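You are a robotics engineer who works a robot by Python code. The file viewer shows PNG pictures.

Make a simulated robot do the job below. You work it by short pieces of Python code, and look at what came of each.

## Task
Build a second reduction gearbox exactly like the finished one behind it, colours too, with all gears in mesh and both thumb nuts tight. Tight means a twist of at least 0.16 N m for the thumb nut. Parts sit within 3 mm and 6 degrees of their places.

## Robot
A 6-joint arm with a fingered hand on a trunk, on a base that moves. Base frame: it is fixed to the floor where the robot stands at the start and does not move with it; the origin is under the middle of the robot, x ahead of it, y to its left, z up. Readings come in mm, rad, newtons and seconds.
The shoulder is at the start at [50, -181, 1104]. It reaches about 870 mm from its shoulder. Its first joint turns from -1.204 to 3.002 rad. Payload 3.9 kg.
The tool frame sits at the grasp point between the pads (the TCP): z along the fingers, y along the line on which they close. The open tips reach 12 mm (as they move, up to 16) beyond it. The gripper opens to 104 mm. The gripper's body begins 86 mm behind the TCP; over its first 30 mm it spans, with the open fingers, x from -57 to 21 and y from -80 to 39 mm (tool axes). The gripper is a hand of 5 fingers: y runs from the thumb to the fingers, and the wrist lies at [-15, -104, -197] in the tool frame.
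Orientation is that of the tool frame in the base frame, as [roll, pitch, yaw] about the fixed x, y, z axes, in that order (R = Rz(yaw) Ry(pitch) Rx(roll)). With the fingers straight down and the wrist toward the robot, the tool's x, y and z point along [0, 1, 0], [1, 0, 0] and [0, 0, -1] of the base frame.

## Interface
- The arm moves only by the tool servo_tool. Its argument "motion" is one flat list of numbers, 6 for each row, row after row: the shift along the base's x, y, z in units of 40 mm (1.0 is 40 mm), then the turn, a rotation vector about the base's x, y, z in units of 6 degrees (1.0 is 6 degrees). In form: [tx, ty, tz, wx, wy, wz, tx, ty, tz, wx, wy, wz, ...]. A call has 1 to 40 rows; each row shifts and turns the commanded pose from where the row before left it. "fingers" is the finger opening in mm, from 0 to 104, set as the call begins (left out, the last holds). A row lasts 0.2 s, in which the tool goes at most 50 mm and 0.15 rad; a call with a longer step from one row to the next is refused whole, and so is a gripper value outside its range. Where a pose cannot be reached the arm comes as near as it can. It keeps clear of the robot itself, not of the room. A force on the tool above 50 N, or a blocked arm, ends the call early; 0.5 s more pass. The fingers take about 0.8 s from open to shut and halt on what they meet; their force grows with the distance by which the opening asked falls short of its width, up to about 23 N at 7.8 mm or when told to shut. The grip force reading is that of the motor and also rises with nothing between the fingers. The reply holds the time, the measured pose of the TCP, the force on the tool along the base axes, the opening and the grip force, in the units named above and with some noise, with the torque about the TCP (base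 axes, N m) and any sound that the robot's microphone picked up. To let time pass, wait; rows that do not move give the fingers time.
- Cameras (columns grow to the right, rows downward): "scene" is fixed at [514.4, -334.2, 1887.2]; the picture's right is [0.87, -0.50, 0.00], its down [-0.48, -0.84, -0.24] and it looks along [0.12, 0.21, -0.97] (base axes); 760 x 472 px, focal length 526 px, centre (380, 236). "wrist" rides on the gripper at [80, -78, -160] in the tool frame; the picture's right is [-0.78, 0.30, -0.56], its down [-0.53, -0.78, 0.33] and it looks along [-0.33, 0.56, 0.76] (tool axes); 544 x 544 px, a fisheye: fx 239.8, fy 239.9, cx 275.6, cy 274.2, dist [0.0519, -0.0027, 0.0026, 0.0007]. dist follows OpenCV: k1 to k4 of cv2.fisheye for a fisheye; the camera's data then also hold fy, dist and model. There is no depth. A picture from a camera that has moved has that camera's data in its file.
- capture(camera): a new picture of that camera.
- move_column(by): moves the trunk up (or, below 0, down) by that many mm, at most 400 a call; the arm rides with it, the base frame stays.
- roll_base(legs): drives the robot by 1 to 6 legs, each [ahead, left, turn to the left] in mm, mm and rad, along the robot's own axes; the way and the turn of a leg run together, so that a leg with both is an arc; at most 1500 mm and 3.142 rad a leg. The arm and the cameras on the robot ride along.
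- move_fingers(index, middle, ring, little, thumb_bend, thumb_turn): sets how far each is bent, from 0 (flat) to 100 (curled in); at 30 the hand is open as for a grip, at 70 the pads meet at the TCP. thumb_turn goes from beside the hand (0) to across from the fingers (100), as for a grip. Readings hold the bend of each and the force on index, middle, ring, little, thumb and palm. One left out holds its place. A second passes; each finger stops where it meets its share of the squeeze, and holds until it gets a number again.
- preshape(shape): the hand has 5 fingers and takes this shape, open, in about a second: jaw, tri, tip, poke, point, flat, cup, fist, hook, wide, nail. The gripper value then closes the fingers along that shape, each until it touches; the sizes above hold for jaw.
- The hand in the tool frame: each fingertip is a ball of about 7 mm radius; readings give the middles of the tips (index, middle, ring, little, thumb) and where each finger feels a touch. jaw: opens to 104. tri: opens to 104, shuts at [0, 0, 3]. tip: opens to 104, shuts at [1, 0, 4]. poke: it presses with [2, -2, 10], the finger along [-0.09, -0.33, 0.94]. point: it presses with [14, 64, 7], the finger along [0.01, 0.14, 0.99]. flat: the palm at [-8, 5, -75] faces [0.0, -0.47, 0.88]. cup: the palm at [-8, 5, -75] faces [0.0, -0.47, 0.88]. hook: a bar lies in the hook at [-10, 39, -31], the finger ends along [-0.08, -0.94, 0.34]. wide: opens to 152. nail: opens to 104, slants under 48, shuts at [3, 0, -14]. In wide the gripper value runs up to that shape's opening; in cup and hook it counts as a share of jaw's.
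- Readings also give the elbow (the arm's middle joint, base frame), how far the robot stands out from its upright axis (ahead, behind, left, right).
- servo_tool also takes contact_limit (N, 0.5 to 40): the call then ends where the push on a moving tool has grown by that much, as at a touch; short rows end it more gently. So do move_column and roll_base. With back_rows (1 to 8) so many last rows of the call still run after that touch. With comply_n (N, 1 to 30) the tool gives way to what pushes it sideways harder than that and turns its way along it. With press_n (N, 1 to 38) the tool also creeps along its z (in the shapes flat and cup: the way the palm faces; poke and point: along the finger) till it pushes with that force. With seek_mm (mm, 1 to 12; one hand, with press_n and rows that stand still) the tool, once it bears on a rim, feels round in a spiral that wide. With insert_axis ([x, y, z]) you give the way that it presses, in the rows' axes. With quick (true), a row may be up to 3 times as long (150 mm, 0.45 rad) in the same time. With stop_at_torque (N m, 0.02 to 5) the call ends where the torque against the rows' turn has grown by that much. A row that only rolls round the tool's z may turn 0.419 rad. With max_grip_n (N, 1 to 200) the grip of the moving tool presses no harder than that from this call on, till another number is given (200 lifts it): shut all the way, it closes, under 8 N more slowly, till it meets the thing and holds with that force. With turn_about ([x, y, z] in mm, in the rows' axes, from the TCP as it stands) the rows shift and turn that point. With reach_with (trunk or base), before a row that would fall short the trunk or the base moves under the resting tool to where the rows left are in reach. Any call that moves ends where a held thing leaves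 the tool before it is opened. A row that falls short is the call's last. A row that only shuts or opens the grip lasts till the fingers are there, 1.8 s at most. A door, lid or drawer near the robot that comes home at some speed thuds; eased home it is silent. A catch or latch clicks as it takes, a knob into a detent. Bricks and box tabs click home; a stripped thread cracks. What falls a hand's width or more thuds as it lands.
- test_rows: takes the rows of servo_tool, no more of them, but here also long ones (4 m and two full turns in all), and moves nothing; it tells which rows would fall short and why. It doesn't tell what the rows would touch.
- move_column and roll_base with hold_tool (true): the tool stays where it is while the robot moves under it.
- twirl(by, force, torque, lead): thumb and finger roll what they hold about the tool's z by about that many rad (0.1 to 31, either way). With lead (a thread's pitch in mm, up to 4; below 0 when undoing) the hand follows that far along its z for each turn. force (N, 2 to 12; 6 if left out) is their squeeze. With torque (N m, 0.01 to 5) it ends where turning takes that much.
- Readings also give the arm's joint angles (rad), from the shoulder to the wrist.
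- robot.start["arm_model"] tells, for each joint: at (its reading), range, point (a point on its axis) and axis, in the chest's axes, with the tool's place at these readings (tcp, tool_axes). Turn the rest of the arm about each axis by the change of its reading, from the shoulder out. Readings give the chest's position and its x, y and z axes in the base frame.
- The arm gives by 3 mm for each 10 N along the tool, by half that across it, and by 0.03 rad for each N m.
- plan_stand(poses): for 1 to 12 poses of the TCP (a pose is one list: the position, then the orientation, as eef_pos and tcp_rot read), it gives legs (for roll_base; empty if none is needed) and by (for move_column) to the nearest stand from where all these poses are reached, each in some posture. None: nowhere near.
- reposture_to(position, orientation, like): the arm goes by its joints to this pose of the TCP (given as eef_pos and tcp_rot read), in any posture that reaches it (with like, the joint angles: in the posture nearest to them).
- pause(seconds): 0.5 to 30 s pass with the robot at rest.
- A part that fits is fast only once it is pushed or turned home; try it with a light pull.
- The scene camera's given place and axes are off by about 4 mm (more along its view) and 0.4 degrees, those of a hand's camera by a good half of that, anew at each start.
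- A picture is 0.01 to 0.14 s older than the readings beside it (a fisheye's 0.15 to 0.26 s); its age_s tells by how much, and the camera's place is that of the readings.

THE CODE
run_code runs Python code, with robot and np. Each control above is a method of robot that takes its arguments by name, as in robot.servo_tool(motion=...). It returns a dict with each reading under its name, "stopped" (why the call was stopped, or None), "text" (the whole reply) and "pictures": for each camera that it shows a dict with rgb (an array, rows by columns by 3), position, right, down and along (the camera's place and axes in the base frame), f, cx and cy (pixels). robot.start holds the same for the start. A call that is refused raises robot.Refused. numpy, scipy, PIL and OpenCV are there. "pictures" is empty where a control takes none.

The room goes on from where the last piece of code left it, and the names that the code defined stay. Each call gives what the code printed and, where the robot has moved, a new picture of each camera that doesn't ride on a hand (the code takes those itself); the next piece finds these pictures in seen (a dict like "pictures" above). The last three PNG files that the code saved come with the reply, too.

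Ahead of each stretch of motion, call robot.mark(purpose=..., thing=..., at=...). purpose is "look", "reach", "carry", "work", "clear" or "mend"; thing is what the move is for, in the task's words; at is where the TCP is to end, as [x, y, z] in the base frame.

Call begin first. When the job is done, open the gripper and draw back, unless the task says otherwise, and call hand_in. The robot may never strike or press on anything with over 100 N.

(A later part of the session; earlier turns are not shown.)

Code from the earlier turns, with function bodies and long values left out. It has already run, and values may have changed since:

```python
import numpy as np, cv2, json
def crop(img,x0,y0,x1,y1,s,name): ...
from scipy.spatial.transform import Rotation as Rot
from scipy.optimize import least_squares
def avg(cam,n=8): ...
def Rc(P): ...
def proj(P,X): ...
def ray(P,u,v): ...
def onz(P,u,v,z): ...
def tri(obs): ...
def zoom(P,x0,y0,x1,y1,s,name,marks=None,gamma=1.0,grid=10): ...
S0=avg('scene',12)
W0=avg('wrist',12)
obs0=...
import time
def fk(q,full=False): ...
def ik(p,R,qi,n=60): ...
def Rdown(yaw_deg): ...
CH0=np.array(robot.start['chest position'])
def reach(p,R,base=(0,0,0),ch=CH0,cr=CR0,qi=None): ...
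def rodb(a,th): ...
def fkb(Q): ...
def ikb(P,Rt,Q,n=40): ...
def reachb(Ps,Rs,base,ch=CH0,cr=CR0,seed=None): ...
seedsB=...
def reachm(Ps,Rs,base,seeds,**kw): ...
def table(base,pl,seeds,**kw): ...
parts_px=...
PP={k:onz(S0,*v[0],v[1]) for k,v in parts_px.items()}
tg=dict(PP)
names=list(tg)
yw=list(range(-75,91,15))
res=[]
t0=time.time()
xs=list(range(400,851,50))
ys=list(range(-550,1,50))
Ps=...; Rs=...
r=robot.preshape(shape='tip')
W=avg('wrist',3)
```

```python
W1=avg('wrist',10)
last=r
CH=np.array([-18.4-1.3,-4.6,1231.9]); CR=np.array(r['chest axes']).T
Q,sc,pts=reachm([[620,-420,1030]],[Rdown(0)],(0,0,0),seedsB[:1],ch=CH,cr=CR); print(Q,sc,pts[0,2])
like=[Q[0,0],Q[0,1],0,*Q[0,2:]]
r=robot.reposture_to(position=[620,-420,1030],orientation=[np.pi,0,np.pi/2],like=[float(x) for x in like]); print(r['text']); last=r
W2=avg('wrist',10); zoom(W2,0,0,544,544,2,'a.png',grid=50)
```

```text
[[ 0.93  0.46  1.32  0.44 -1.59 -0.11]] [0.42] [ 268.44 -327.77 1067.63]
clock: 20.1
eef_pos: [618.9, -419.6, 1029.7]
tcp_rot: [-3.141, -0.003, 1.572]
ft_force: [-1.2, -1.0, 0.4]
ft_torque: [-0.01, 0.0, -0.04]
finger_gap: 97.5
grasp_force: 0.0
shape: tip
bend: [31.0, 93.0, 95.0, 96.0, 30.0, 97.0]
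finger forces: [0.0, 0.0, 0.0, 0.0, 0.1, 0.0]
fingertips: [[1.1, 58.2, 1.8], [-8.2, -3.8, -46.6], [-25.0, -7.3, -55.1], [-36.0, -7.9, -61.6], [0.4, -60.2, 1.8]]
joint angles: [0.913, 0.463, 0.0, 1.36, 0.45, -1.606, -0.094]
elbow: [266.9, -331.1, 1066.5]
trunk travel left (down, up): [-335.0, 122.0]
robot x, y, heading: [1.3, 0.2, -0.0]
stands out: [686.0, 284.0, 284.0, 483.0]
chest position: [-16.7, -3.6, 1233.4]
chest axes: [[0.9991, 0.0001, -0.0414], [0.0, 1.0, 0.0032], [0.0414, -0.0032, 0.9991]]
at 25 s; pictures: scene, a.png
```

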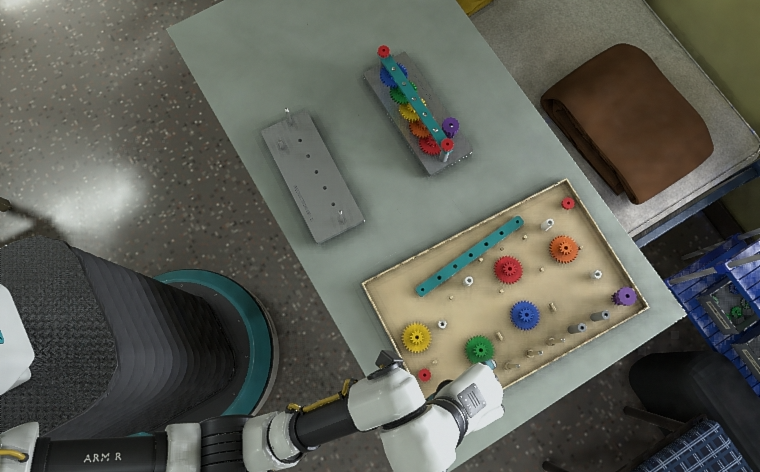

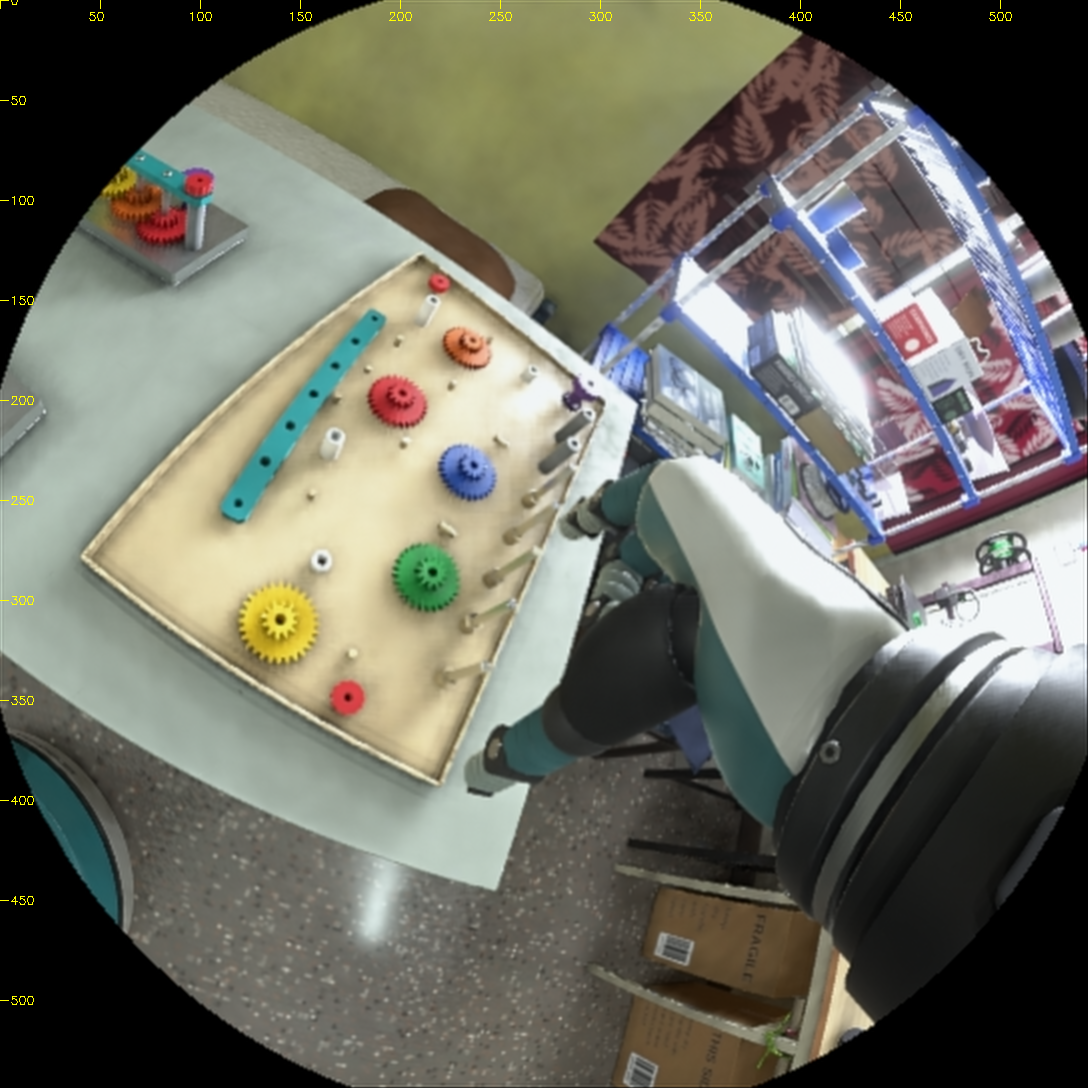

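```python
ps=[robot.capture(camera='wrist') for i in range(6)]
print(ps[0]['text'],ps[0]['taken'])
for p in ps: print(p['pictures']['wrist']['position'],p['pictures']['wrist']['along']*1000)
Wst=robot.start['pictures']['wrist']; Rt=Rot.from_euler('xyz',robot.start['tcp_rot']).as_matrix()
print(Rt.T@(Wst['position']-robot.start['eef_pos']),(Rt.T@Rc(Wst)).round(4)*100)
def dark(P,u,v,rad,sign=1,it=4):
    g=P['rgb'].max(2).astype(np.float32)*sign
    s=4
    for i in range(it):
        n=int(np.ceil(rad*1.7*s)); 
        M=np.array([[1/s,0,u-n/s],[0,1/s,v-n/s]],np.float32)
        o=cv2.warpAffine(g,M,(2*n+1,2*n+1),flags=cv2.INTER_CUBIC|cv2.WARP_INVERSE_MAP)
        yy,xx=np.mgrid[-n:n+1,-n:n+1]/s; rr=np.hypot(xx,yy)
        bg=np.median(o[(rr>rad*1.15)&(rr<rad*1.6)]); mn=o[rr<rad].min()
        w=np.clip((bg-o)/(bg-mn+1e-6)-0.35,0,0.35)*(rr<rad*1.35)
        if w.sum()==0: break
        u+=(w*xx).sum()/w.sum(); v+=(w*yy).sum()/w.sum()
    return u,v
zoom(W2,100,120,320,400,4,'a.png',grid=20)
zoom(W2,200,220,300,360,8,'b.png',grid=10)
```

```text
taken 
[ 541.7 -340.9 1190.3] [ 555.3 -330.6 -763.1]
[ 541.7 -340.9 1190.3] [ 555.3 -330.6 -763.1]
[ 541.7 -340.9 1190.3] [ 555.3 -330.6 -763.1]
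[ 541.7 -340.9 1190.3] [ 555.4 -330.6 -763.1]
[ 541.7 -340.9 1190.3] [ 555.4 -330.6 -763.1]
[ 541.7 -340.9 1190.3] [ 555.3 -330.6 -763.1]
[  80.    -76.99 -159.25] [[-77.59 -53.45 -33.51]
 [ 29.51 -77.7   55.6 ]
 [-55.75  33.26  76.06]]
at 30 s; pictures: a.png, b.png
```

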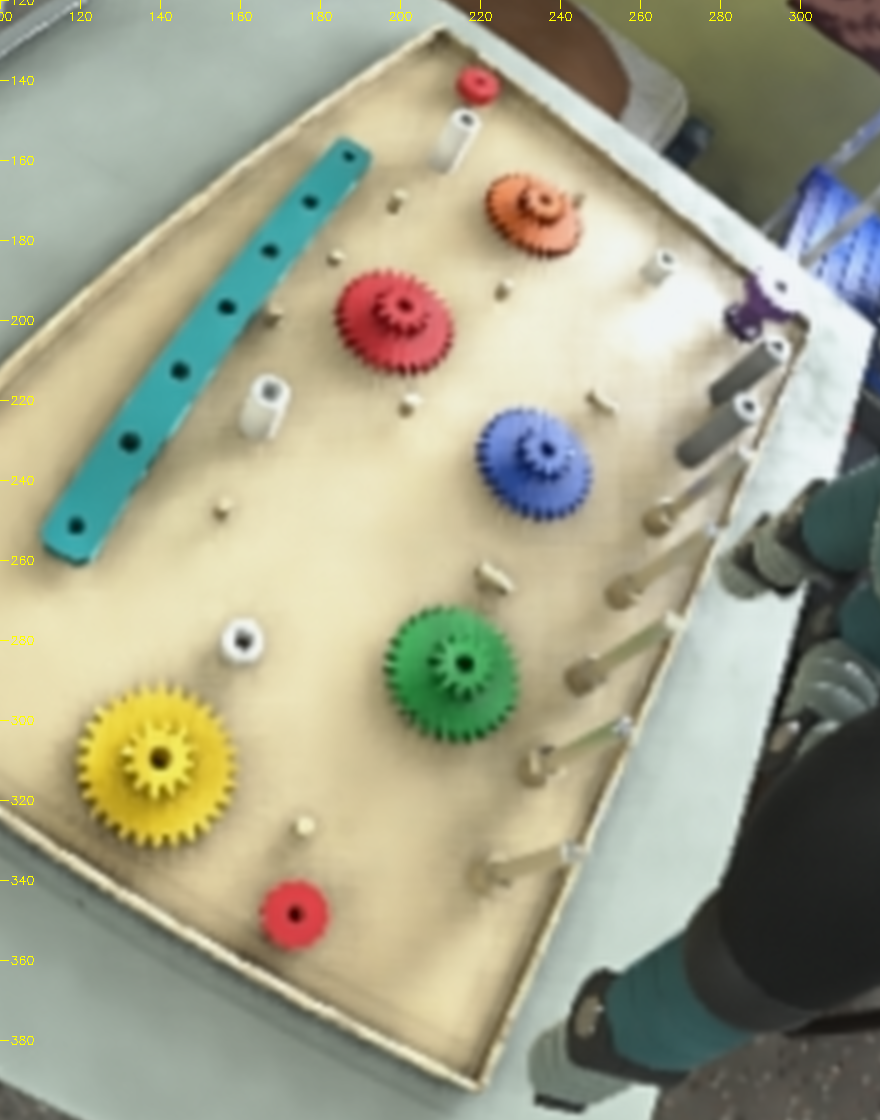

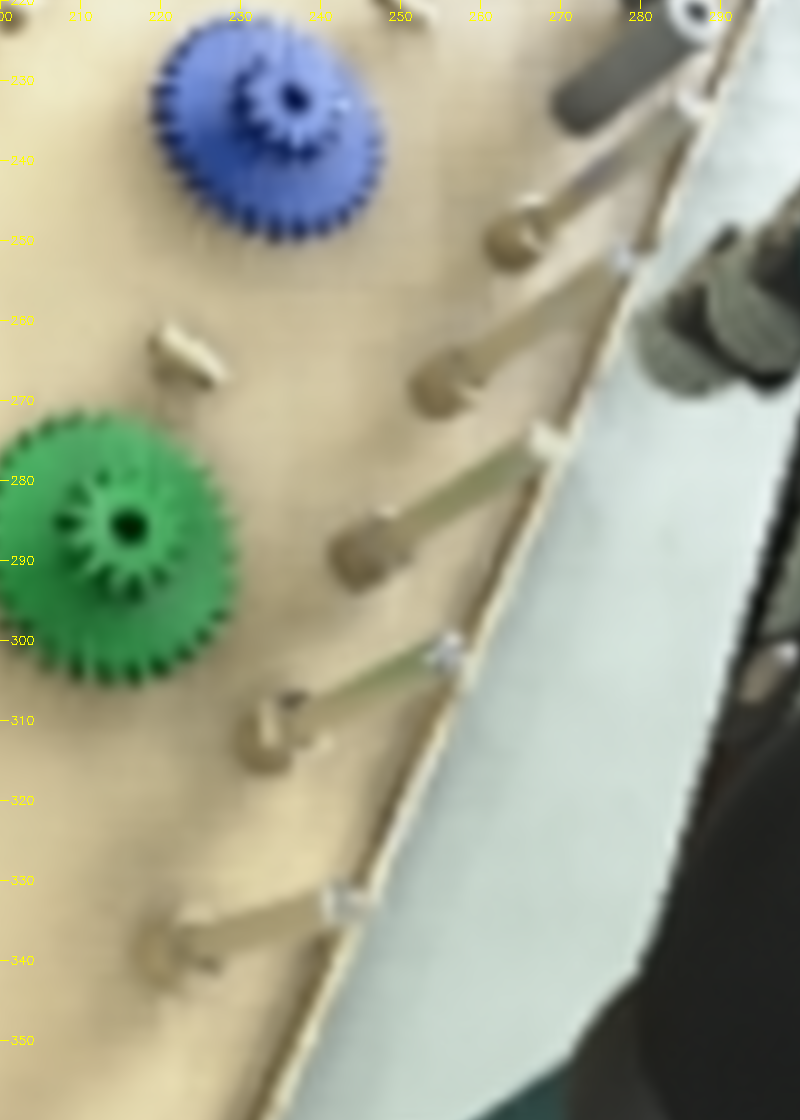

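```python
RAW={'S0':S0,'W0':W0,'W1':W1,'W2':W2}
OBS=[]  # (view,name,u,v,weight)
pts0={k:tri([(S0,*a),(W0,*b)])[0] for k,(a,b) in obs0.items()}
pts0['green']=PP['green']; pts0['orange']=PP['orange']; pts0['sp2']=PP['sp2']; pts0['knob']=PP['knob']
pts0['br4']=(pts0['br3']*2+pts0['br6'])/3; pts0['br5']=(pts0['br3']+2*pts0['br6'])/3
darkn=['h1','h2','h3','h4','h5','yellow','green','red','blue','orange','nut1','nut2','sp1','sp2','sp3','sp4','br1','br2','br3','br4','br5','br6','br7','pil1','pil2','knob','mnutA','mnutB']
man2={'yellow':(140,309.7),'green':(216,285.8),'red':(201.2,196.3),'blue':(236.9,232.2),'orange':(236,170.3),'nut1':(174,348.5),'nut2':(220,140.3),'sp1':(160.7,280),'sp2':(266.5,184.5),'sp3':(167.7,217.7),'sp4':(216.3,149.7),
'br1':(119,251.5),'br2':(132.5,230.5),'br3':(145,212.8),'br4':(156.7,196.6),'br5':(167.5,182.5),'br6':(177.7,170.3),'br7':(187.2,159),'pil1':(287,221.5),'pil2':(294.5,206.5),'knob':(295,191.6)}
def radpx(P,X,r=4): return r*P['f']/np.linalg.norm(X-P['position'])
def addobs(vn,name,uv,refine=True,r=4,w=1):
    P=RAW[vn]
    if refine: uv=dark(P,uv[0],uv[1],max(1.6,radpx(P,pts0[name],r)))
    OBS.append((vn,name,uv[0],uv[1],w)); return uv
for n in darkn:
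    addobs('S0',n,obs0[n][0] if n in obs0 else (parts_px[n][0] if n in parts_px else proj(S0,pts0[n])[0]))
for n in ['h1','h2','h3','h4','h5','yellow','nut1','sp1','sp3','br1','br2','br3','br6','br7']: addobs('W0',n,obs0[n][1])
for n,uv in man2.items(): addobs('W2',n,uv)
for n in ['h1','h2','h3','h4','h5','yellow','green','nut1','sp1','br1','br2','br3','br4','br5']: addobs('W1',n,proj(W1,pts0[n])[0])
def corr(P,d):
    R=Rc(P); Q=dict(P); R2=R@cv2.Rodrigues(np.array(d[3:6],float))[0]
    Q['position']=P['position']+R@d[:3]; Q['right'],Q['down'],Q['along']=R2.T; return Q
CAL={'S':np.zeros(6),'W':np.zeros(6)}
def ba(verbose=True,extra=None):
    cnt={}
    for o in OBS: cnt[o[1]]=cnt.get(o[1],0)+1
    nm=[n for n in cnt if cnt[n]>=2]; idx={n:i for i,n in enumerate(nm)}
    byv={}
    for o in OBS:
        if o[1] in idx: byv.setdefault(o[0],[]).append(o)
    def f(x,det=False):
        X=x[12:].reshape(-1,3); out=[]
        for vn,os_ in byv.items():
            P=corr(RAW[vn],x[:6] if vn[0]=='S' else x[6:12])
            rr=(proj(P,X[[idx[o[1]] for o in os_]])-np.array([o[2:4] for o in os_]))
            if det: print(vn,'rms',np.sqrt((rr**2).mean()).round(2),[(o[1],list(e.round(1))) for o,e in zip(os_,rr) if np.abs(e).max()>0.5])
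            out.append((rr*np.array([o[4] for o in os_])[:,None]).ravel()/0.15)
        out.append(x[:6]/[4,4,7,.007,.007,.007]); out.append(x[6:12]/[2.3,2.3,3,.004,.004,.004])
        if extra: out.append(extra(x[6:12],{n:X[i] for n,i in idx.items()}))
        return np.concatenate(out)
    x0=np.r_[CAL['S'],CAL['W'],np.array([pts0[n] for n in nm]).ravel()]
    s=least_squares(f,x0,loss='soft_l1',f_scale=1.5,x_scale=np.r_[[1,1,1,.003,.003,.003]*2,np.ones(3*len(nm))])
    CAL['S']=s.x[:6]; CAL['W']=s.x[6:12]
    for n,i in idx.items(): pts0[n]=s.x[12+3*i:15+3*i]
    if verbose:
        f(s.x,True); C=np.linalg.inv(s.jac.T@s.jac); sd=np.sqrt(np.diag(C))
        k=np.array([1,1,1,57.3,57.3,57.3]); print('S',CAL['S']*k,sd[:6]*k); print('W',CAL['W']*k,sd[6:12]*k)
        for n,i in idx.items(): print(n,pts0[n],sd[12+3*i:15+3*i].round(1))
ba()
```

```text
S0 rms 0.06 []
W0 rms 0.09 []
W2 rms 0.09 []
W1 rms 0.1 []
S [0.89 0.61 9.99 0.09 0.66 0.03] [3.28 3.31 3.16 0.19 0.18 0.08]
W [-1.13  0.01  5.83 -0.2   0.31  0.51] [2.26 2.13 3.79 0.06 0.07 0.08]
h1 [614.67 157.64 837.76] [2.4 2.7 3.7]
h2 [612.84 117.46 837.5 ] [2.4 2.7 3.7]
h3 [610.91  77.11 837.61] [2.4 2.6 3.7]
h4 [609.15  37.4  837.19] [2.4 2.6 3.7]
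h5 [607.34  -2.82 836.65] [2.4 2.6 3.7]
yellow [ 618.12 -321.87  836.72] [2.5 2.5 3.7]
green [ 712.92 -404.95  836.34] [2.6 2.6 3.9]
red [ 850.11 -299.14  837.8 ] [2.9 2.5 4.1]
blue [ 828.76 -392.65  835.94] [2.9 2.6 4.2]
orange [ 973.96 -320.13  836.69] [3.3 2.5 4.4]
nut1 [ 594.37 -390.36  831.48] [2.5 2.6 3.7]
nut2 [1036.47 -243.33  831.17] [3.5 2.5 4.6]
sp1 [ 675.6  -324.93  828.17] [2.5 2.5 3.8]
sp2 [ 998.51 -396.56  835.62] [3.5 2.6 4.6]
sp3 [ 764.15 -278.63  846.24] [2.6 2.5 4. ]
sp4 [ 968.44 -260.51  854.67] [3.2 2.5 4.3]
br1 [ 677.73 -246.6   827.38] [2.5 2.5 3.8]
br2 [ 719.15 -242.67  827.8 ] [2.5 2.5 3.9]
br3 [ 759.39 -238.82  827.75] [2.6 2.5 4. ]
br4 [ 799.67 -235.05  827.87] [2.7 2.5 4. ]
br5 [ 839.48 -231.32  828.23] [2.8 2.5 4.1]
br6 [ 879.64 -227.67  828.09] [2.9 2.5 4.2]
br7 [ 922.22 -223.6   827.5 ] [3.  2.5 4.3]
pil1 [ 894.93 -463.43  873.98] [3.  2.6 4.1]
pil2 [ 949.82 -466.42  872.01] [3.2 2.6 4.3]
knob [1012.46 -459.39  860.85] [3.5 2.6 4.5]
at 30 s; pictures: none, as the robot has not moved
```

```python
def C(vn): return corr(RAW[vn],CAL[vn[0]])
def CW(P): return corr(P,CAL['W'])
sh2={'shaft1':(243,333),'shaft2':(255.8,301.8),'shaft3':(268.2,275),'shaft4':(278.2,252.3),'shaft5':(286.3,233.2)}
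for n,uv in sh2.items():
    X,rr=tri([(C('S0'),*parts_px[n][0]),(C('W2'),*uv)]); pts0[n]=X; print(n,X,rr)
MNT=[]
def note_mount(r,P):
    Rt=Rot.from_euler('xyz',r['tcp_rot']).as_matrix()
    MNT.append(np.r_[Rt.T@(P['position']-r['eef_pos']),Rot.from_matrix(Rt.T@Rc(P)).as_rotvec()])
note_mount(robot.start,Wst); note_mount(last,W2)
def mount():
    m=np.mean(MNT,0); return m[:3],Rot.from_rotvec(m[3:]).as_matrix()
def toolpose(P=None):
    if P is None: P=robot.capture(camera='wrist')['pictures']['wrist']
    t,Rm=mount(); Rt=Rc(P)@Rm.T
    return P['position']-Rt@t,Rt
def brief(r):
    print('t',r['clock'],'pos',r['eef_pos'],'rot',r['tcp_rot'],'F',r['ft_force'],'T',r['ft_torque'],'gap',r['finger_gap'],'grip',r['grasp_force'],'stopped',r['stopped'])
    ex=[l for l in r['text'].split('\n') if l.split(':')[0] not in ('clock','eef_pos','tcp_rot','ft_force','ft_torque','finger_gap','grasp_force','shape','bend','finger forces','fingertips','joint angles','elbow','trunk travel left (down, up)','robot x, y, heading','stands out','chest position','chest axes')]
    if ex: print('   ',ex)
def path_rows(p0,R0,wps,v=140,w=0.5,amax=350,blend=25):
    # smooth path through waypoints [(p,R),...], corners rounded
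    P=[np.array(p0,float)]+[np.array(p,float) for p,R in wps]; Rs=[R0]+[R for p,R in wps]
    rv=[np.zeros(3)]+[Rot.from_matrix(R@R0.T).as_rotvec() for R in Rs[1:]]
    K=np.c_[np.array(P),np.array(rv)*v/w]
    seg=np.linalg.norm(np.diff(K,axis=0),axis=1); s=np.r_[0,np.cumsum(seg)]; L=s[-1]
    if L<1e-6: return [0.]*6
    ss=np.linspace(0,L,max(3,int(L)+2)); D=np.stack([np.interp(ss,s,K[:,i]) for i in range(6)],1)
    nb=int(min(blend,len(ss)//3)) if len(wps)>1 else 0
    if nb>1:
        pad=np.r_[2*D[0]-D[nb:0:-1],D,2*D[-1]-D[-2:-nb-2:-1]]; ker=np.ones(2*nb+1)/(2*nb+1)
        D=np.stack([np.convolve(pad[:,i],ker,'valid') for i in range(6)],1)
    T=L/v+v/amax if L>v*v/amax else 2*np.sqrt(L/amax)
    n=int(min(40,max(1,np.ceil(T/0.2)))); ta=min(v/amax,T/2); vp=L/(T-ta)
    t=np.linspace(0,T,n+1); u=np.where(t<ta,vp*t*t/(2*ta),np.where(t>T-ta,L-vp*(T-t)**2/(2*ta),vp*(t-ta/2)))
    Z=np.stack([np.interp(u,ss,D[:,i]) for i in range(6)],1); rows=[]
    for a,b in zip(Z[:-1],Z[1:]):
        dr=(Rot.from_rotvec(b[3:]*w/v)*Rot.from_rotvec(a[3:]*w/v).inv()).as_rotvec()
        rows+=list((b[:3]-a[:3])/40)+list(dr/np.radians(6))
    return [float(x) for x in rows]
def go(wps,fingers=None,v=140,w=0.5,blend=25,show=True,**kw):
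    global last
    p0,R0=toolpose()
    rows=path_rows(p0,R0,wps,v=v,w=w,blend=blend)
    if fingers is not None: kw['fingers']=fingers
    last=robot.servo_tool(motion=rows,**kw)
    if show: brief(last)
    return last
def look(name=None,n=6):
    robot.capture(camera='wrist')
    P=avg('wrist',n); note_mount(last,P)
    if name: RAW[name]=P
    return P
tgt=pts0['shaft1']+[0,0,32]
go([(tgt,Rdown(0))],fingers=34)
P=look('W3'); p,R=toolpose(P); print(p,tgt,Rot.from_matrix(R@Rdown(0).T).as_rotvec(),last['fingertips'],np.array(MNT))
tips=np.array(last['fingertips'])@R.T+p
zoom(P,0,0,544,544,2,'a.png',grid=50)
zoom(P,200,260,320,390,8,'b.png',marks=proj(CW(P),np.r_[tips[[0,4]],[pts0['shaft1'],pts0['shaft2'],pts0['shaft1']-[0,0,65]]]))
```

```text
shaft1 [ 643.6  -453.63  898.68] [array([-0.03,  0.1 ]), array([-0.03, -0.13])]
shaft2 [ 694.63 -455.22  896.75] [array([-0.01,  0.09]), array([-0.05, -0.1 ])]
shaft3 [ 744.19 -457.65  898.41] [array([-0.  , -0.06]), array([0.04, 0.06])]
shaft4 [ 793.64 -459.34  898.31] [array([0.02, 0.11]), array([-0.07, -0.1 ])]
shaft5 [ 842.28 -460.99  897.48] [array([0.02, 0.08]), array([-0.05, -0.06])]
t 33.7 pos [644.6, -453.2, 930.8] rot [-3.141, -0.003, 1.573] F [0.0, -0.3, 0.5] T [-0.01, -0.01, -0.04] gap 32.7 grip 0.1 stopped None
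    ["joints allow a turn about the tool's z of: [1.396, -0.524]"]
[ 644.85 -453.42  931.33] [ 643.6  -453.63  930.68] [0. 0. 0.] [[1.0, 16.9, 2.7], [-9.8, -4.3, -48.2], [-24.6, -7.0, -56.2], [-36.0, -7.9, -61.6], [-0.4, -23.1, 1.8]] [[  80.    -76.99 -159.25   -0.68    0.67    2.51]
 [  79.29  -77.21 -160.31   -0.67    0.67    2.51]
 [  79.45  -76.92 -160.42   -0.68    0.67    2.51]]
at 34 s; pictures: scene, a.png, b.png
```

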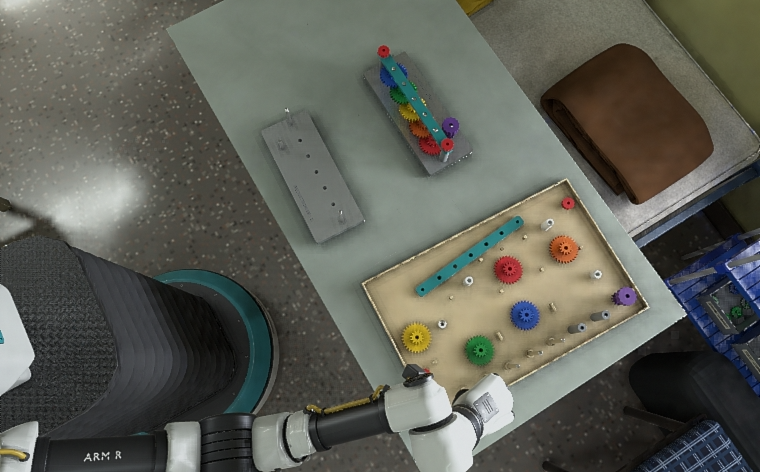

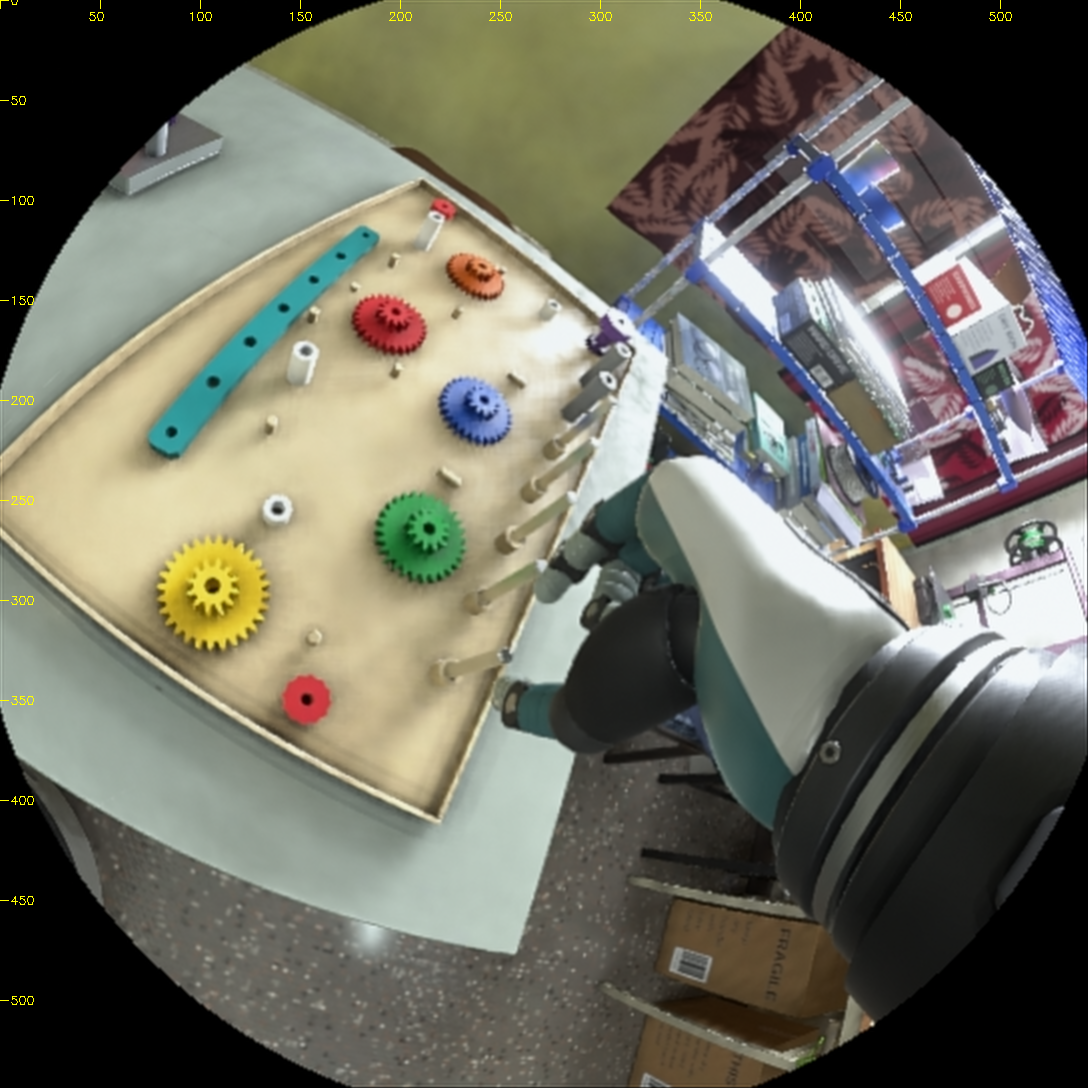

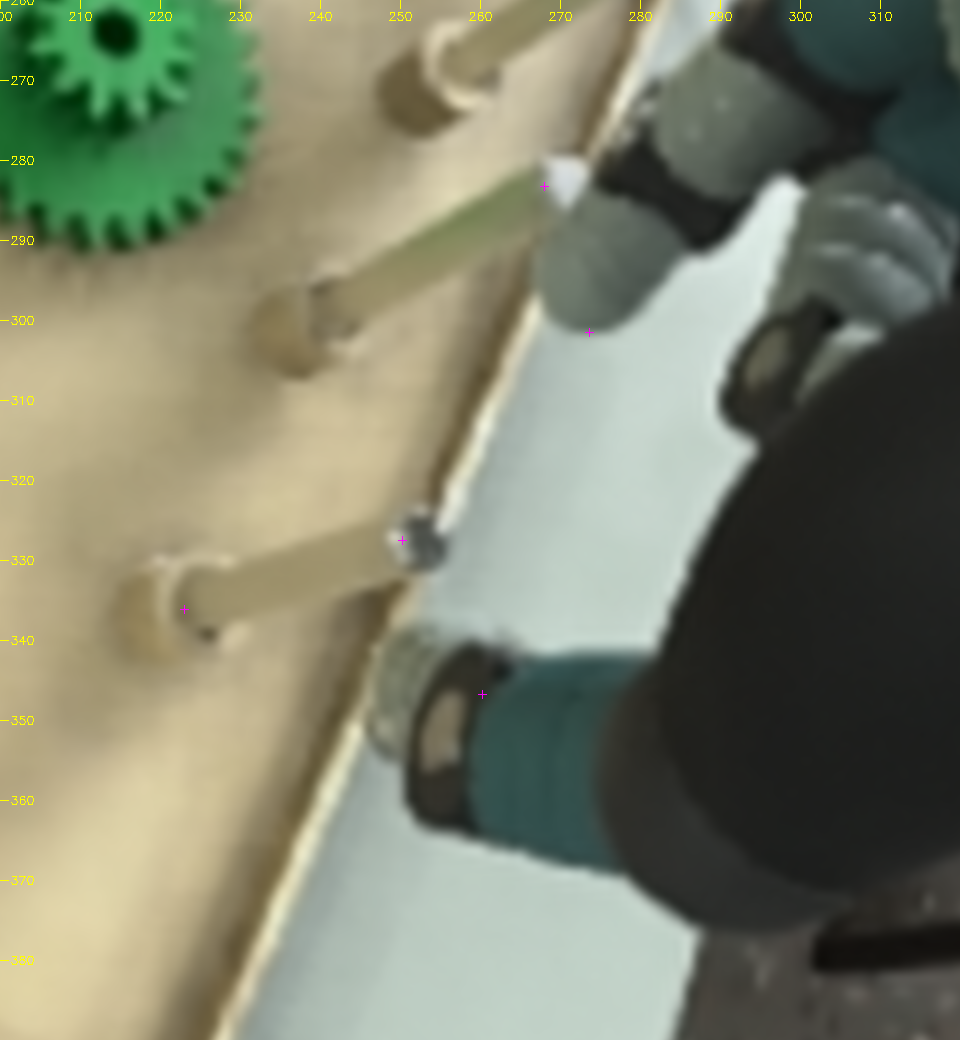

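```python
def autoadd(vn,names,show=None,maxd=3.0):
    P=C(vn); out=[]
    for n in names:
        uv=proj(P,pts0[n])[0]
        if np.hypot(uv[0]-272,uv[1]-272)>265: continue
        rad=max(1.6,radpx(P,pts0[n],3.2 if ('nut' in n or n in('br1','br7')) else 4))
        u2=dark(P,uv[0],uv[1],rad)
        d=np.array(u2)-uv
        if np.linalg.norm(d)<maxd: OBS.append((vn,n,u2[0],u2[1],1)); out.append(u2)
        print(n,d.round(1),end='; ')
    print()
    return out
m=autoadd('W3',['yellow','green','red','blue','nut1','sp1','sp3','br1','br2','br3','br4','br5','br6','pil1'],maxd=4)
for n,uv in sh2.items():
    OBS.append(('S0',n,*parts_px[n][0],0.4)); OBS.append(('W2',n,*uv,0.4))
OBS.append(('W3','shaft1',252.5,327.8,0.4)); OBS.append(('W3','shaft2',270.3,282.7,0.4))
ba()
last=robot.pause(seconds=0.5); print(last['text'])
tips=np.array(last['fingertips'])@R.T+p
zoom(P,200,260,320,390,8,'b.png',marks=np.r_[proj(CW(P),np.r_[tips[[0,4]],[pts0['shaft1'],pts0['shaft2'],pts0['shaft1']-[0,0,65]]]),proj(P,tips[[0,4]])])
print(proj(CW(P),tips[[0,4]]),proj(P,tips[[0,4]]))
```

```text
yellow [ 2.4 -0.4]; green [ 2.1 -0.4]; red [ 1.5 -0.2]; blue [ 1.6 -0.6]; nut1 [ 2.4 -0.5]; sp1 [2.1 0.1]; sp3 [1.9 0. ]; br1 [ 2.  -0.3]; br2 [ 2.2 -0.4]; br3 [ 2.  -0.2]; br4 [ 1.8 -0.1]; br5 [1.7 0. ]; br6 [ 1.5 -0.1]; pil1 [ 1.5 -0.4]; 
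S0 rms 0.09 []
W0 rms 0.16 []
W2 rms 0.48 [('yellow', [np.float64(1.2), np.float64(-0.1)]), ('green', [np.float64(1.0), np.float64(-0.2)]), ('blue', [np.float64(0.8), np.float64(-0.2)]), ('nut1', [np.float64(1.4), np.float64(-0.0)]), ('sp1', [np.float64(1.0), np.float64(-0.3)]), ('sp3', [np.float64(1.0), np.float64(-0.0)]), ('br1', [np.float64(0.6), np.float64(0.0)]), ('br2', [np.float64(0.8), np.float64(-0.0)]), ('br3', [np.float64(0.6), np.float64(0.0)]), ('br4', [np.float64(0.6), np.float64(0.0)]), ('br5', [np.float64(0.6), np.float64(0.1)]), ('pil1', [np.float64(0.6), np.float64(-0.2)]), ('shaft1', [np.float64(0.8), np.float64(0.0)]), ('shaft2', [np.float64(0.9), np.float64(-0.3)])]
W1 rms 0.14 []
W3 rms 0.29 [('br1', [np.float64(-0.6), np.float64(0.0)]), ('br2', [np.float64(-0.7), np.float64(0.0)]), ('br3', [np.float64(-0.6), np.float64(-0.1)]), ('br4', [np.float64(-0.5), np.float64(-0.1)]), ('br6', [np.float64(-0.6), np.float64(-0.1)])]
S [2.15 1.15 1.85 0.16 0.52 0.04] [3.35 3.24 2.35 0.18 0.16 0.07]
W [-0.26 -0.6  -3.39 -0.13  0.71  0.58] [2.1  2.15 2.42 0.03 0.04 0.07]
h1 [612.76 157.09 846.15] [2.2 2.5 2.5]
h2 [610.88 116.94 845.98] [2.2 2.4 2.5]
h3 [608.93  76.62 846.16] [2.2 2.4 2.5]
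h4 [607.15  36.97 845.77] [2.2 2.4 2.5]
h5 [605.36  -3.17 845.15] [2.2 2.3 2.5]
yellow [ 616.47 -322.29  845.17] [2.2 2.3 2.4]
green [ 710.56 -405.35  846.56] [2.2 2.3 2.5]
red [ 847.49 -299.66  847.89] [2.3 2.3 2.4]
blue [ 825.61 -392.9   847.55] [2.3 2.3 2.5]
orange [ 970.81 -320.35  846.99] [2.6 2.3 2.7]
nut1 [ 592.56 -390.79  839.95] [2.1 2.3 2.4]
nut2 [1032.92 -243.86  841.86] [2.7 2.3 2.7]
sp1 [ 673.55 -325.55  837.03] [2.2 2.3 2.4]
sp2 [ 995.01 -396.6   846.47] [2.7 2.3 2.8]
sp3 [ 762.19 -279.33  855.38] [2.2 2.3 2.4]
sp4 [ 965.44 -260.83  864.65] [2.5 2.3 2.6]
br1 [ 675.8  -247.04  836.34] [2.2 2.3 2.4]
br2 [ 717.25 -243.29  837.  ] [2.2 2.3 2.4]
br3 [ 757.26 -239.47  837.17] [2.2 2.3 2.4]
br4 [ 797.48 -235.82  837.28] [2.3 2.3 2.4]
br5 [ 837.16 -232.17  837.82] [2.3 2.3 2.4]
br6 [ 877.06 -228.43  838.07] [2.3 2.3 2.5]
br7 [ 918.92 -224.18  838.29] [2.4 2.3 2.6]
pil1 [ 891.26 -463.37  885.94] [2.3 2.3 2.5]
pil2 [ 946.75 -466.32  882.29] [2.5 2.3 2.6]
knob [1008.71 -459.21  871.96] [2.7 2.4 2.7]
shaft1 [ 641.68 -454.72  904.61] [2.2 2.4 3.2]
shaft2 [ 692.54 -455.47  905.7 ] [2.3 2.4 2.8]
shaft3 [ 742.97 -458.14  904.65] [2.3 2.4 3.1]
shaft4 [ 792.04 -459.63  905.83] [2.4 2.4 3. ]
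shaft5 [ 840.3  -461.13  905.95] [2.5 2.4 2.9]
clock: 34.2
eef_pos: [644.6, -453.2, 930.9]
tcp_rot: [-3.141, -0.001, 1.573]
ft_force: [0.0, -0.4, -0.1]
mean force: [-0.32, 0.59, 0.07]
ft_torque: [0.02, 0.02, 0.01]
finger_gap: 34.2
grasp_force: 0.0
shape: tip
bend: [57.0, 93.0, 95.0, 96.0, 56.0, 100.0]
finger forces: [0.1, 0.0, 0.0, 0.0, 0.0, 0.1]
fingertips: [[0.2, 24.3, 3.7], [-9.5, -4.8, -47.3], [-24.6, -7.0, -56.2], [-37.5, -8.3, -61.4], [-0.8, -24.8, 2.7]]
joint angles: [0.902, 0.45, 0.0, 1.026, 0.459, -1.295, -0.237]
elbow: [263.5, -326.9, 1063.1]
trunk travel left (down, up): [-335.0, 122.0]
robot x, y, heading: [1.3, 0.2, -0.0]
stands out: [693.0, 284.0, 284.0, 516.0]
chest position: [-16.6, -3.7, 1233.4]
chest axes: [[0.9991, 0.0001, -0.0416], [0.0, 1.0, 0.0033], [0.0416, -0.0033, 0.9991]]
[[273.55 294.96]
 [257.44 346.62]] [[276.02 295.15]
 [258.97 347.52]]
at 34 s; pictures: scene, b.png
```

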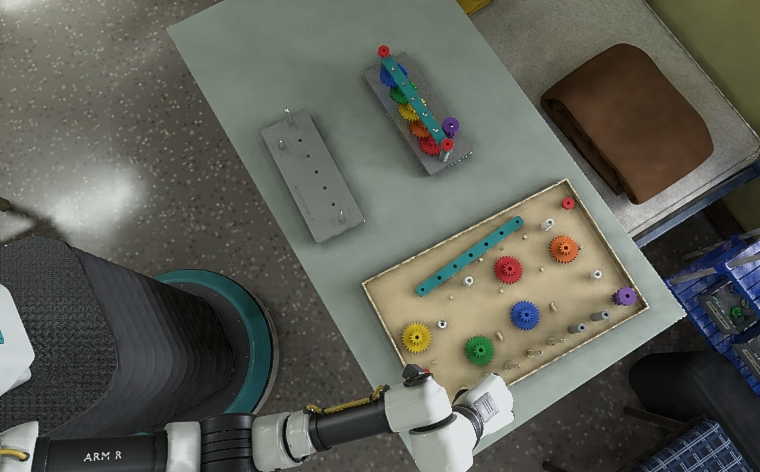

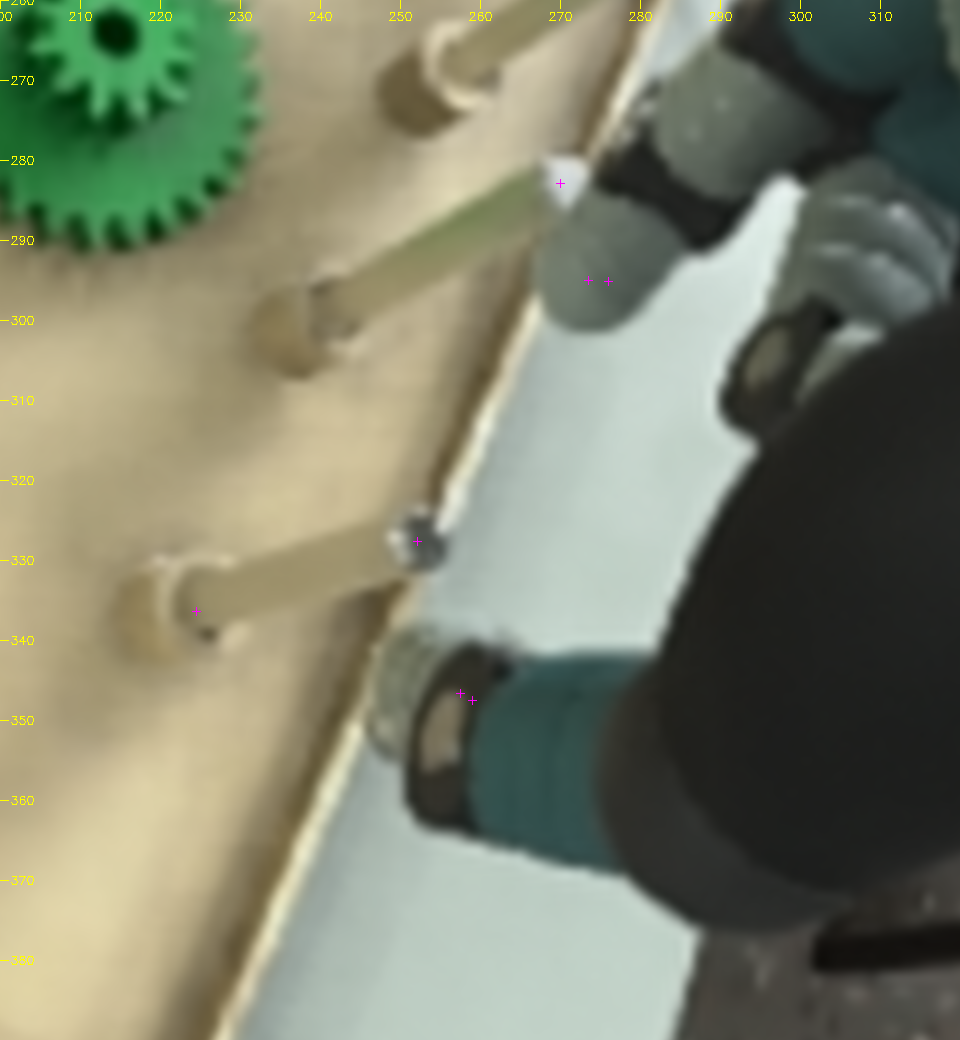

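```python
DV={}
TIPOBS=[(np.array([0.2,24.3,3.7]),273.7,294.5)]
GROUPS=[['h1','h2','h3','h4','h5'],['br1','br2','br3','br4','br5','br6','br7'],['yellow','green','red','blue','orange'],['nut1','nut2'],['pil1','pil2'],['mnutA','mnutB'],['shaft1','shaft2','shaft3','shaft4','shaft5']]
def camtool(d):
    t,Rm=mount(); P=dict(W0); P['position']=t; P['right'],P['down'],P['along']=Rm.T
    return corr(P,d)
def C(vn):
    P=corr(RAW[vn],CAL[vn[0]])
    return corr(P,DV[vn]) if vn in DV else P
def ba(verbose=True,showpts=True):
    from scipy.sparse import lil_matrix
    cnt={}
    for o in OBS: cnt[o[1]]=cnt.get(o[1],0)+1
    nm=[n for n in cnt if cnt[n]>=2]; idx={n:i for i,n in enumerate(nm)}
    byv={}
    for o in OBS:
        if o[1] in idx: byv.setdefault(o[0],[]).append(o)
    wv=[v for v in byv if v[0]=='W']; o0=12+6*len(wv)
    pre={vn:([idx[o[1]] for o in os_],np.array([o[2:4] for o in os_]),np.array([o[4] for o in os_])[:,None]) for vn,os_ in byv.items()}
    def f(x,det=False):
        X=x[o0:].reshape(-1,3); out=[]
        for vn,os_ in byv.items():
            P=corr(RAW[vn],x[:6] if vn[0]=='S' else x[6:12])
            if vn[0]=='W':
                k=12+6*wv.index(vn); P=corr(P,x[k:k+6]); out.append(x[k:k+6]/[.8,.8,.8,.003,.003,.003])
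            ii,uv,w=pre[vn]; rr=proj(P,X[ii])-uv
            if det: print(vn,'rms',np.sqrt((rr**2).mean()).round(2),(x[k:k+6]*[1,1,1,1e3,1e3,1e3]).round(1) if vn[0]=='W' else '',[(o[1],e.round(1).tolist()) for o,e in zip(os_,rr) if np.abs(e).max()>0.5])
            out.append((rr*w).ravel()/0.12)
        out.append(x[:6]/[4,4,7,.007,.007,.007]); out.append(x[6:12]/[2.3,2.3,3,.004,.004,.004])
        Pt=camtool(x[6:12])
        for Xt,u,v in TIPOBS: out.append((proj(Pt,Xt)[0]-[u,v])/0.7)
        for g in GROUPS:
            z=np.array([X[idx[n],2] for n in g if n in idx])
            if len(z)>1: out.append((z-z.mean())/0.15)
        return np.concatenate(out)
    x0=np.r_[CAL['S'],CAL['W'],np.ravel([DV.get(v,np.zeros(6)) for v in wv]),np.array([pts0[n] for n in nm]).ravel()]
    s=least_squares(f,x0,loss='soft_l1',f_scale=1.5,x_scale=np.r_[[1,1,1,.003,.003,.003]*(2+len(wv)),np.ones(3*len(nm))],max_nfev=25)
    CAL['S']=s.x[:6]; CAL['W']=s.x[6:12]
    for i,v in enumerate(wv): DV[v]=s.x[12+6*i:18+6*i]
    for n,i in idx.items(): pts0[n]=s.x[o0+3*i:o0+3+3*i]
    if verbose:
        f(s.x,True); Cv=np.linalg.inv(s.jac.T@s.jac); sd=np.sqrt(np.diag(Cv))
        k=np.array([1,1,1,57.3,57.3,57.3]); print('S',CAL['S']*k,sd[:6]*k); print('W',CAL['W']*k,sd[6:12]*k)
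        if showpts:
            for n,i in idx.items(): print(n,pts0[n],sd[o0+3*i:o0+3+3*i].round(1))
ba()
def intool(Pc,X):
    # world points -> true tool frame, for a corrected wrist view
    Pt=camtool(CAL['W']); c=(np.atleast_2d(X)-Pc['position'])@Rc(Pc)
    return c@Rc(Pt).T+Pt['position']
print(intool(C('W3'),pts0['shaft1']))
```

```text
S0 rms 0.09  []
W0 rms 0.08 [ 0.3  0.4 -0.  -0.8  0.8  0.2] []
W2 rms 0.09 [ 0.1 -0.2  0.   0.8  2.6 -0.9] []
W1 rms 0.07 [ 0.2 -0.1 -0.1 -0.3  0.8  2.2] []
W3 rms 0.09 [-0.6 -0.1  0.1 -1.6 -1.9 -0.1] []
S [-0.62 -0.52  3.12 -0.01  0.62 -0.23] [3.16 3.02 2.66 0.18 0.19 0.17]
W [ 0.89 -0.19  0.   -0.21  0.31  0.14] [0.75 0.74 2.7  0.12 0.14 0.16]
h1 [610.68 158.16 840.08] [2.5 1.9 2.8]
h2 [608.93 117.79 840.07] [2.4 1.8 2.8]
h3 [607.28  77.41 840.09] [2.3 1.7 2.8]
h4 [605.56  37.46 840.07] [2.2 1.6 2.8]
h5 [603.72  -3.01 840.04] [2.2 1.5 2.8]
yellow [ 616.02 -322.97  840.86] [1.7 1.4 2.5]
green [ 711.46 -405.93  840.89] [1.9 1.6 2.5]
red [ 849.08 -298.93  840.97] [2.3 1.7 2.5]
blue [ 827.37 -392.8   840.91] [2.2 1.7 2.5]
orange [ 972.75 -319.57  840.92] [2.6 1.9 2.5]
nut1 [ 592.49 -391.93  835.35] [1.7 1.5 2.5]
nut2 [1034.89 -242.32  835.3 ] [2.9 2.  2.6]
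sp1 [ 673.62 -325.91  831.64] [1.8 1.5 2.6]
sp2 [ 997.35 -396.04  840.69] [2.7 2.1 2.6]
sp3 [ 762.49 -278.86  849.64] [2.  1.5 2.6]
sp4 [ 967.   -259.74  858.64] [2.6 1.8 2.6]
br1 [ 675.44 -247.15  831.09] [1.9 1.4 2.6]
br2 [ 717.28 -243.04  831.12] [2.  1.5 2.6]
br3 [ 757.53 -239.03  831.1 ] [2.1 1.5 2.6]
br4 [ 797.89 -235.07  831.1 ] [2.2 1.6 2.6]
br5 [ 837.96 -231.09  831.12] [2.3 1.6 2.6]
br6 [ 878.17 -227.23  831.1 ] [2.4 1.7 2.6]
br7 [ 920.51 -223.02  831.06] [2.6 1.7 2.6]
pil1 [ 894.25 -463.43  878.98] [2.3 1.9 2.5]
pil2 [ 948.06 -465.89  878.85] [2.4 2.1 2.5]
knob [1011.42 -458.77  866.5 ] [2.7 2.2 2.6]
shaft1 [ 641.91 -455.16  903.22] [1.7 1.5 2.5]
shaft2 [ 692.79 -455.79  903.21] [1.8 1.6 2.5]
shaft3 [ 743.25 -458.41  903.23] [1.9 1.7 2.5]
shaft4 [ 792.78 -459.84  903.23] [2.  1.8 2.5]
shaft5 [ 841.07 -461.06  903.22] [2.2 1.8 2.5]
[[-2.46 -2.46 27.54]]
at 34 s; pictures: none, as the robot has not moved
```

```python
Pt=camtool(CAL['W'])
def onx(u,v,x):
    d=ray(Pt,u,v); return Pt['position']+d*(x-Pt['position'][0])/d[0]
for nm_,uv,x in [('tip',(273.7,294.5),0.2),('dip',(283,285),1),('dip back',(278,277),1),('mid',(291,275),2),('pip',(297,263),3),('pip back',(292,256),3),('prox',(310,255),4),('thumb nail',(256,351),0),('thumb teal',(270,355),0),('thumb teal out',(270,367),0),('thumb teal in',(270,342),0),('thumb j',(285,360),0)]:
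    print(nm_,onx(*uv,x))
g=[[0,y,z] for y in range(-60,61,10) for z in range(-60,21,10)]
zoom(P,230,220,340,390,7,'b.png',marks=proj(Pt,g))
print(proj(Pt,[[0,0,0],[0,50,0],[0,50,-20],[0,0,-40]]))
```

```text
tip [ 0.2  24.31  3.76]
dip [ 1.   29.46 -8.68]
dip back [ 1.   43.99  6.  ]
mid [  2.    35.39 -18.43]
pip [  3.    45.14 -23.75]
pip back [  3.    59.69 -11.01]
prox [  4.    44.05 -41.38]
thumb nail [  0.   -28.86  -0.13]
thumb teal [  0.   -33.57 -22.23]
thumb teal out [  0.   -42.38 -27.1 ]
thumb teal in [  0.   -23.13 -16.44]
thumb j [  0.  -38.2 -41.4]
[[267.59 318.17]
 [284.45 270.29]
 [298.23 262.25]
 [299.2  306.98]]
at 34 s; pictures: b.png
```

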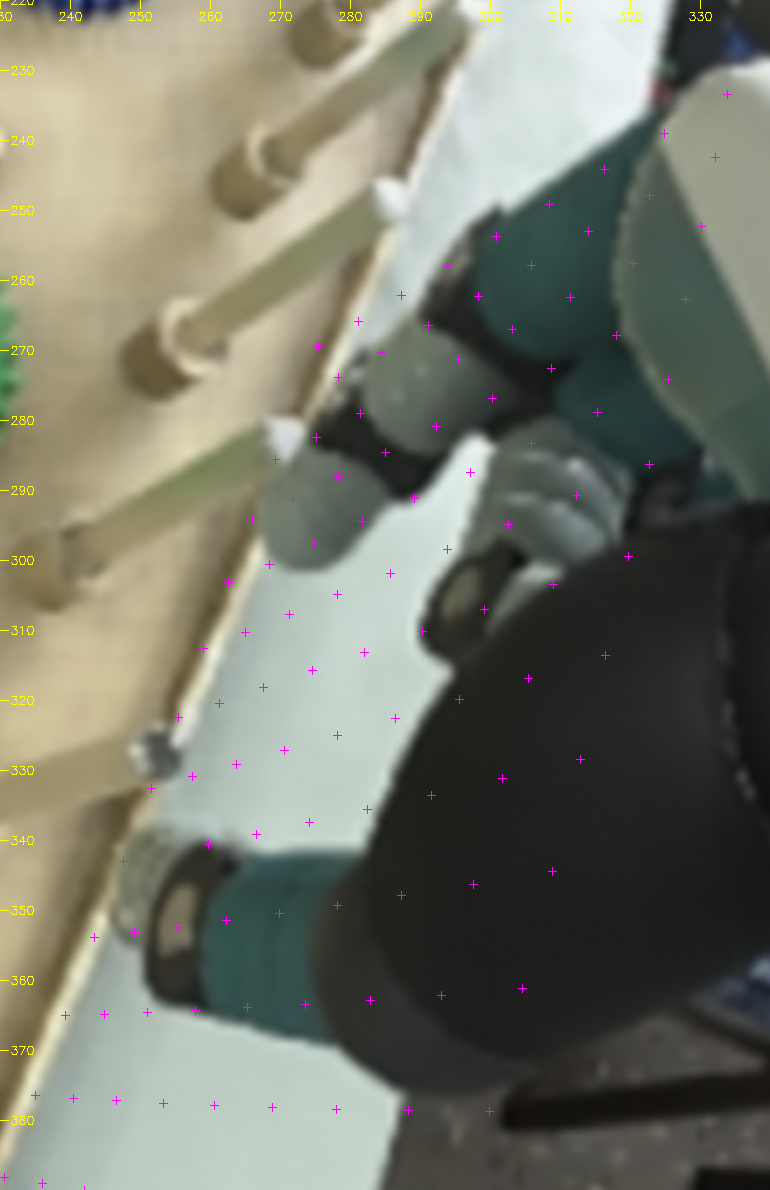

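```python
TRAY=['yellow','green','red','blue','orange','nut1','sp1','sp3','sp4','sp2','br1','br2','br3','br4','br5','br6','br7','pil1','pil2','nut2']
def feat_r(n): return 3.2 if ('nut' in n or n in('br1','br7')) else 4
def handmask(uv):
    u,v=uv
    return (u>262 and v>222 and u>262+max(0,(285-v))*0.9) or (v>335 and u>240) or np.hypot(u-272,v-272)>262
def localize(P,names,vn=None,verbose=True,extra=(),maxd=4,d0=None):
    Pc=CW(P); d=np.zeros(6) if d0 is None else d0
    for it in range(2):
        Pd=corr(Pc,d); ob=list(extra)
        for n in names:
            uv=proj(Pd,pts0[n])[0]
            if handmask(uv): continue
            rad=radpx(Pd,pts0[n],feat_r(n))
            if rad<1.6: continue
            u2=np.array(dark(P,uv[0],uv[1],rad))
            if np.linalg.norm(u2-uv)<(maxd if it==0 else 1.2): ob.append((n,u2[0],u2[1],1))
        if not ob: print('no landmarks'); return Pc
        X=np.array([pts0[o[0]] for o in ob]); UV=np.array([o[1:3] for o in ob]); w=np.array([o[3] for o in ob])[:,None]
        s=least_squares(lambda d:np.r_[((proj(corr(Pc,d),X)-UV)*w).ravel()/0.15,d/[1,1,1,.003,.003,.003]],d,loss='soft_l1',x_scale=[1,1,1,.003,.003,.003]); d=s.x
    Pd=corr(Pc,d); rr=proj(Pd,X)-UV
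    if verbose: print('loc n',len(ob),'rms %.2f'%np.sqrt((rr**2).mean()),'d',(d*[1,1,1,1e3,1e3,1e3]).round(1),[(o[0],e.round(1).tolist()) for o,e in zip(ob,rr) if np.abs(e).max()>0.45])
    if vn:
        RAW[vn]=P; DV[vn]=d
        for o,e in zip(ob,rr):
            if np.abs(e).max()<0.8: OBS.append((vn,*o))
    return Pd
def truetool(Pc):
    Pt=camtool(CAL['W']); R=Rc(Pc)@Rc(Pt).T
    return Pc['position']-R@Pt['position'],R
pt,Rt_=truetool(C('W3')); pr,Rr=toolpose(P); print(pt-pr)
off=pr-pt
s1=pts0['shaft1']; Ry=Rdown(-25)
go([(s1+off+[0,0,10],Rdown(-22)),(s1+off+[0,0,-18.5],Ry)],fingers=26,v=70,blend=8)
P=look(); Pc=localize(P,TRAY,'W4'); print(intool(Pc,[s1,s1-[0,0,80]]),last['fingertips'])
zoom(P,0,0,544,544,2,'a.png',grid=50)
zoom(P,200,260,320,390,8,'b.png',marks=np.r_[proj(Pc,[s1,s1-[0,0,22],s1-[0,0,64]]),proj(camtool(CAL['W']),np.array(last['fingertips'])[[0,4]])])
```

```text
[-0.42  0.64 -0.58]
t 36.8 pos [642.3, -456.5, 883.8] rot [3.138, 0.003, 1.13] F [-0.4, -0.4, 0.3] T [-0.01, 0.01, 0.0] gap 25.1 grip 0.0 stopped None
    ["joints allow a turn about the tool's z of: [1.047, -0.873]"]
loc n 17 rms 0.15 d [ 1.2 -0.2  0.3 -1.1 -0.9 -1. ] []
[[  0.38   0.04 -18.84]
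 [  0.64  -0.12  61.16]] [[-0.1, 19.5, 4.2], [-9.5, -4.8, -47.3], [-24.4, -7.6, -54.7], [-36.5, -7.8, -61.4], [0.1, -21.4, 3.3]]
at 37 s; pictures: scene, a.png, b.png
```

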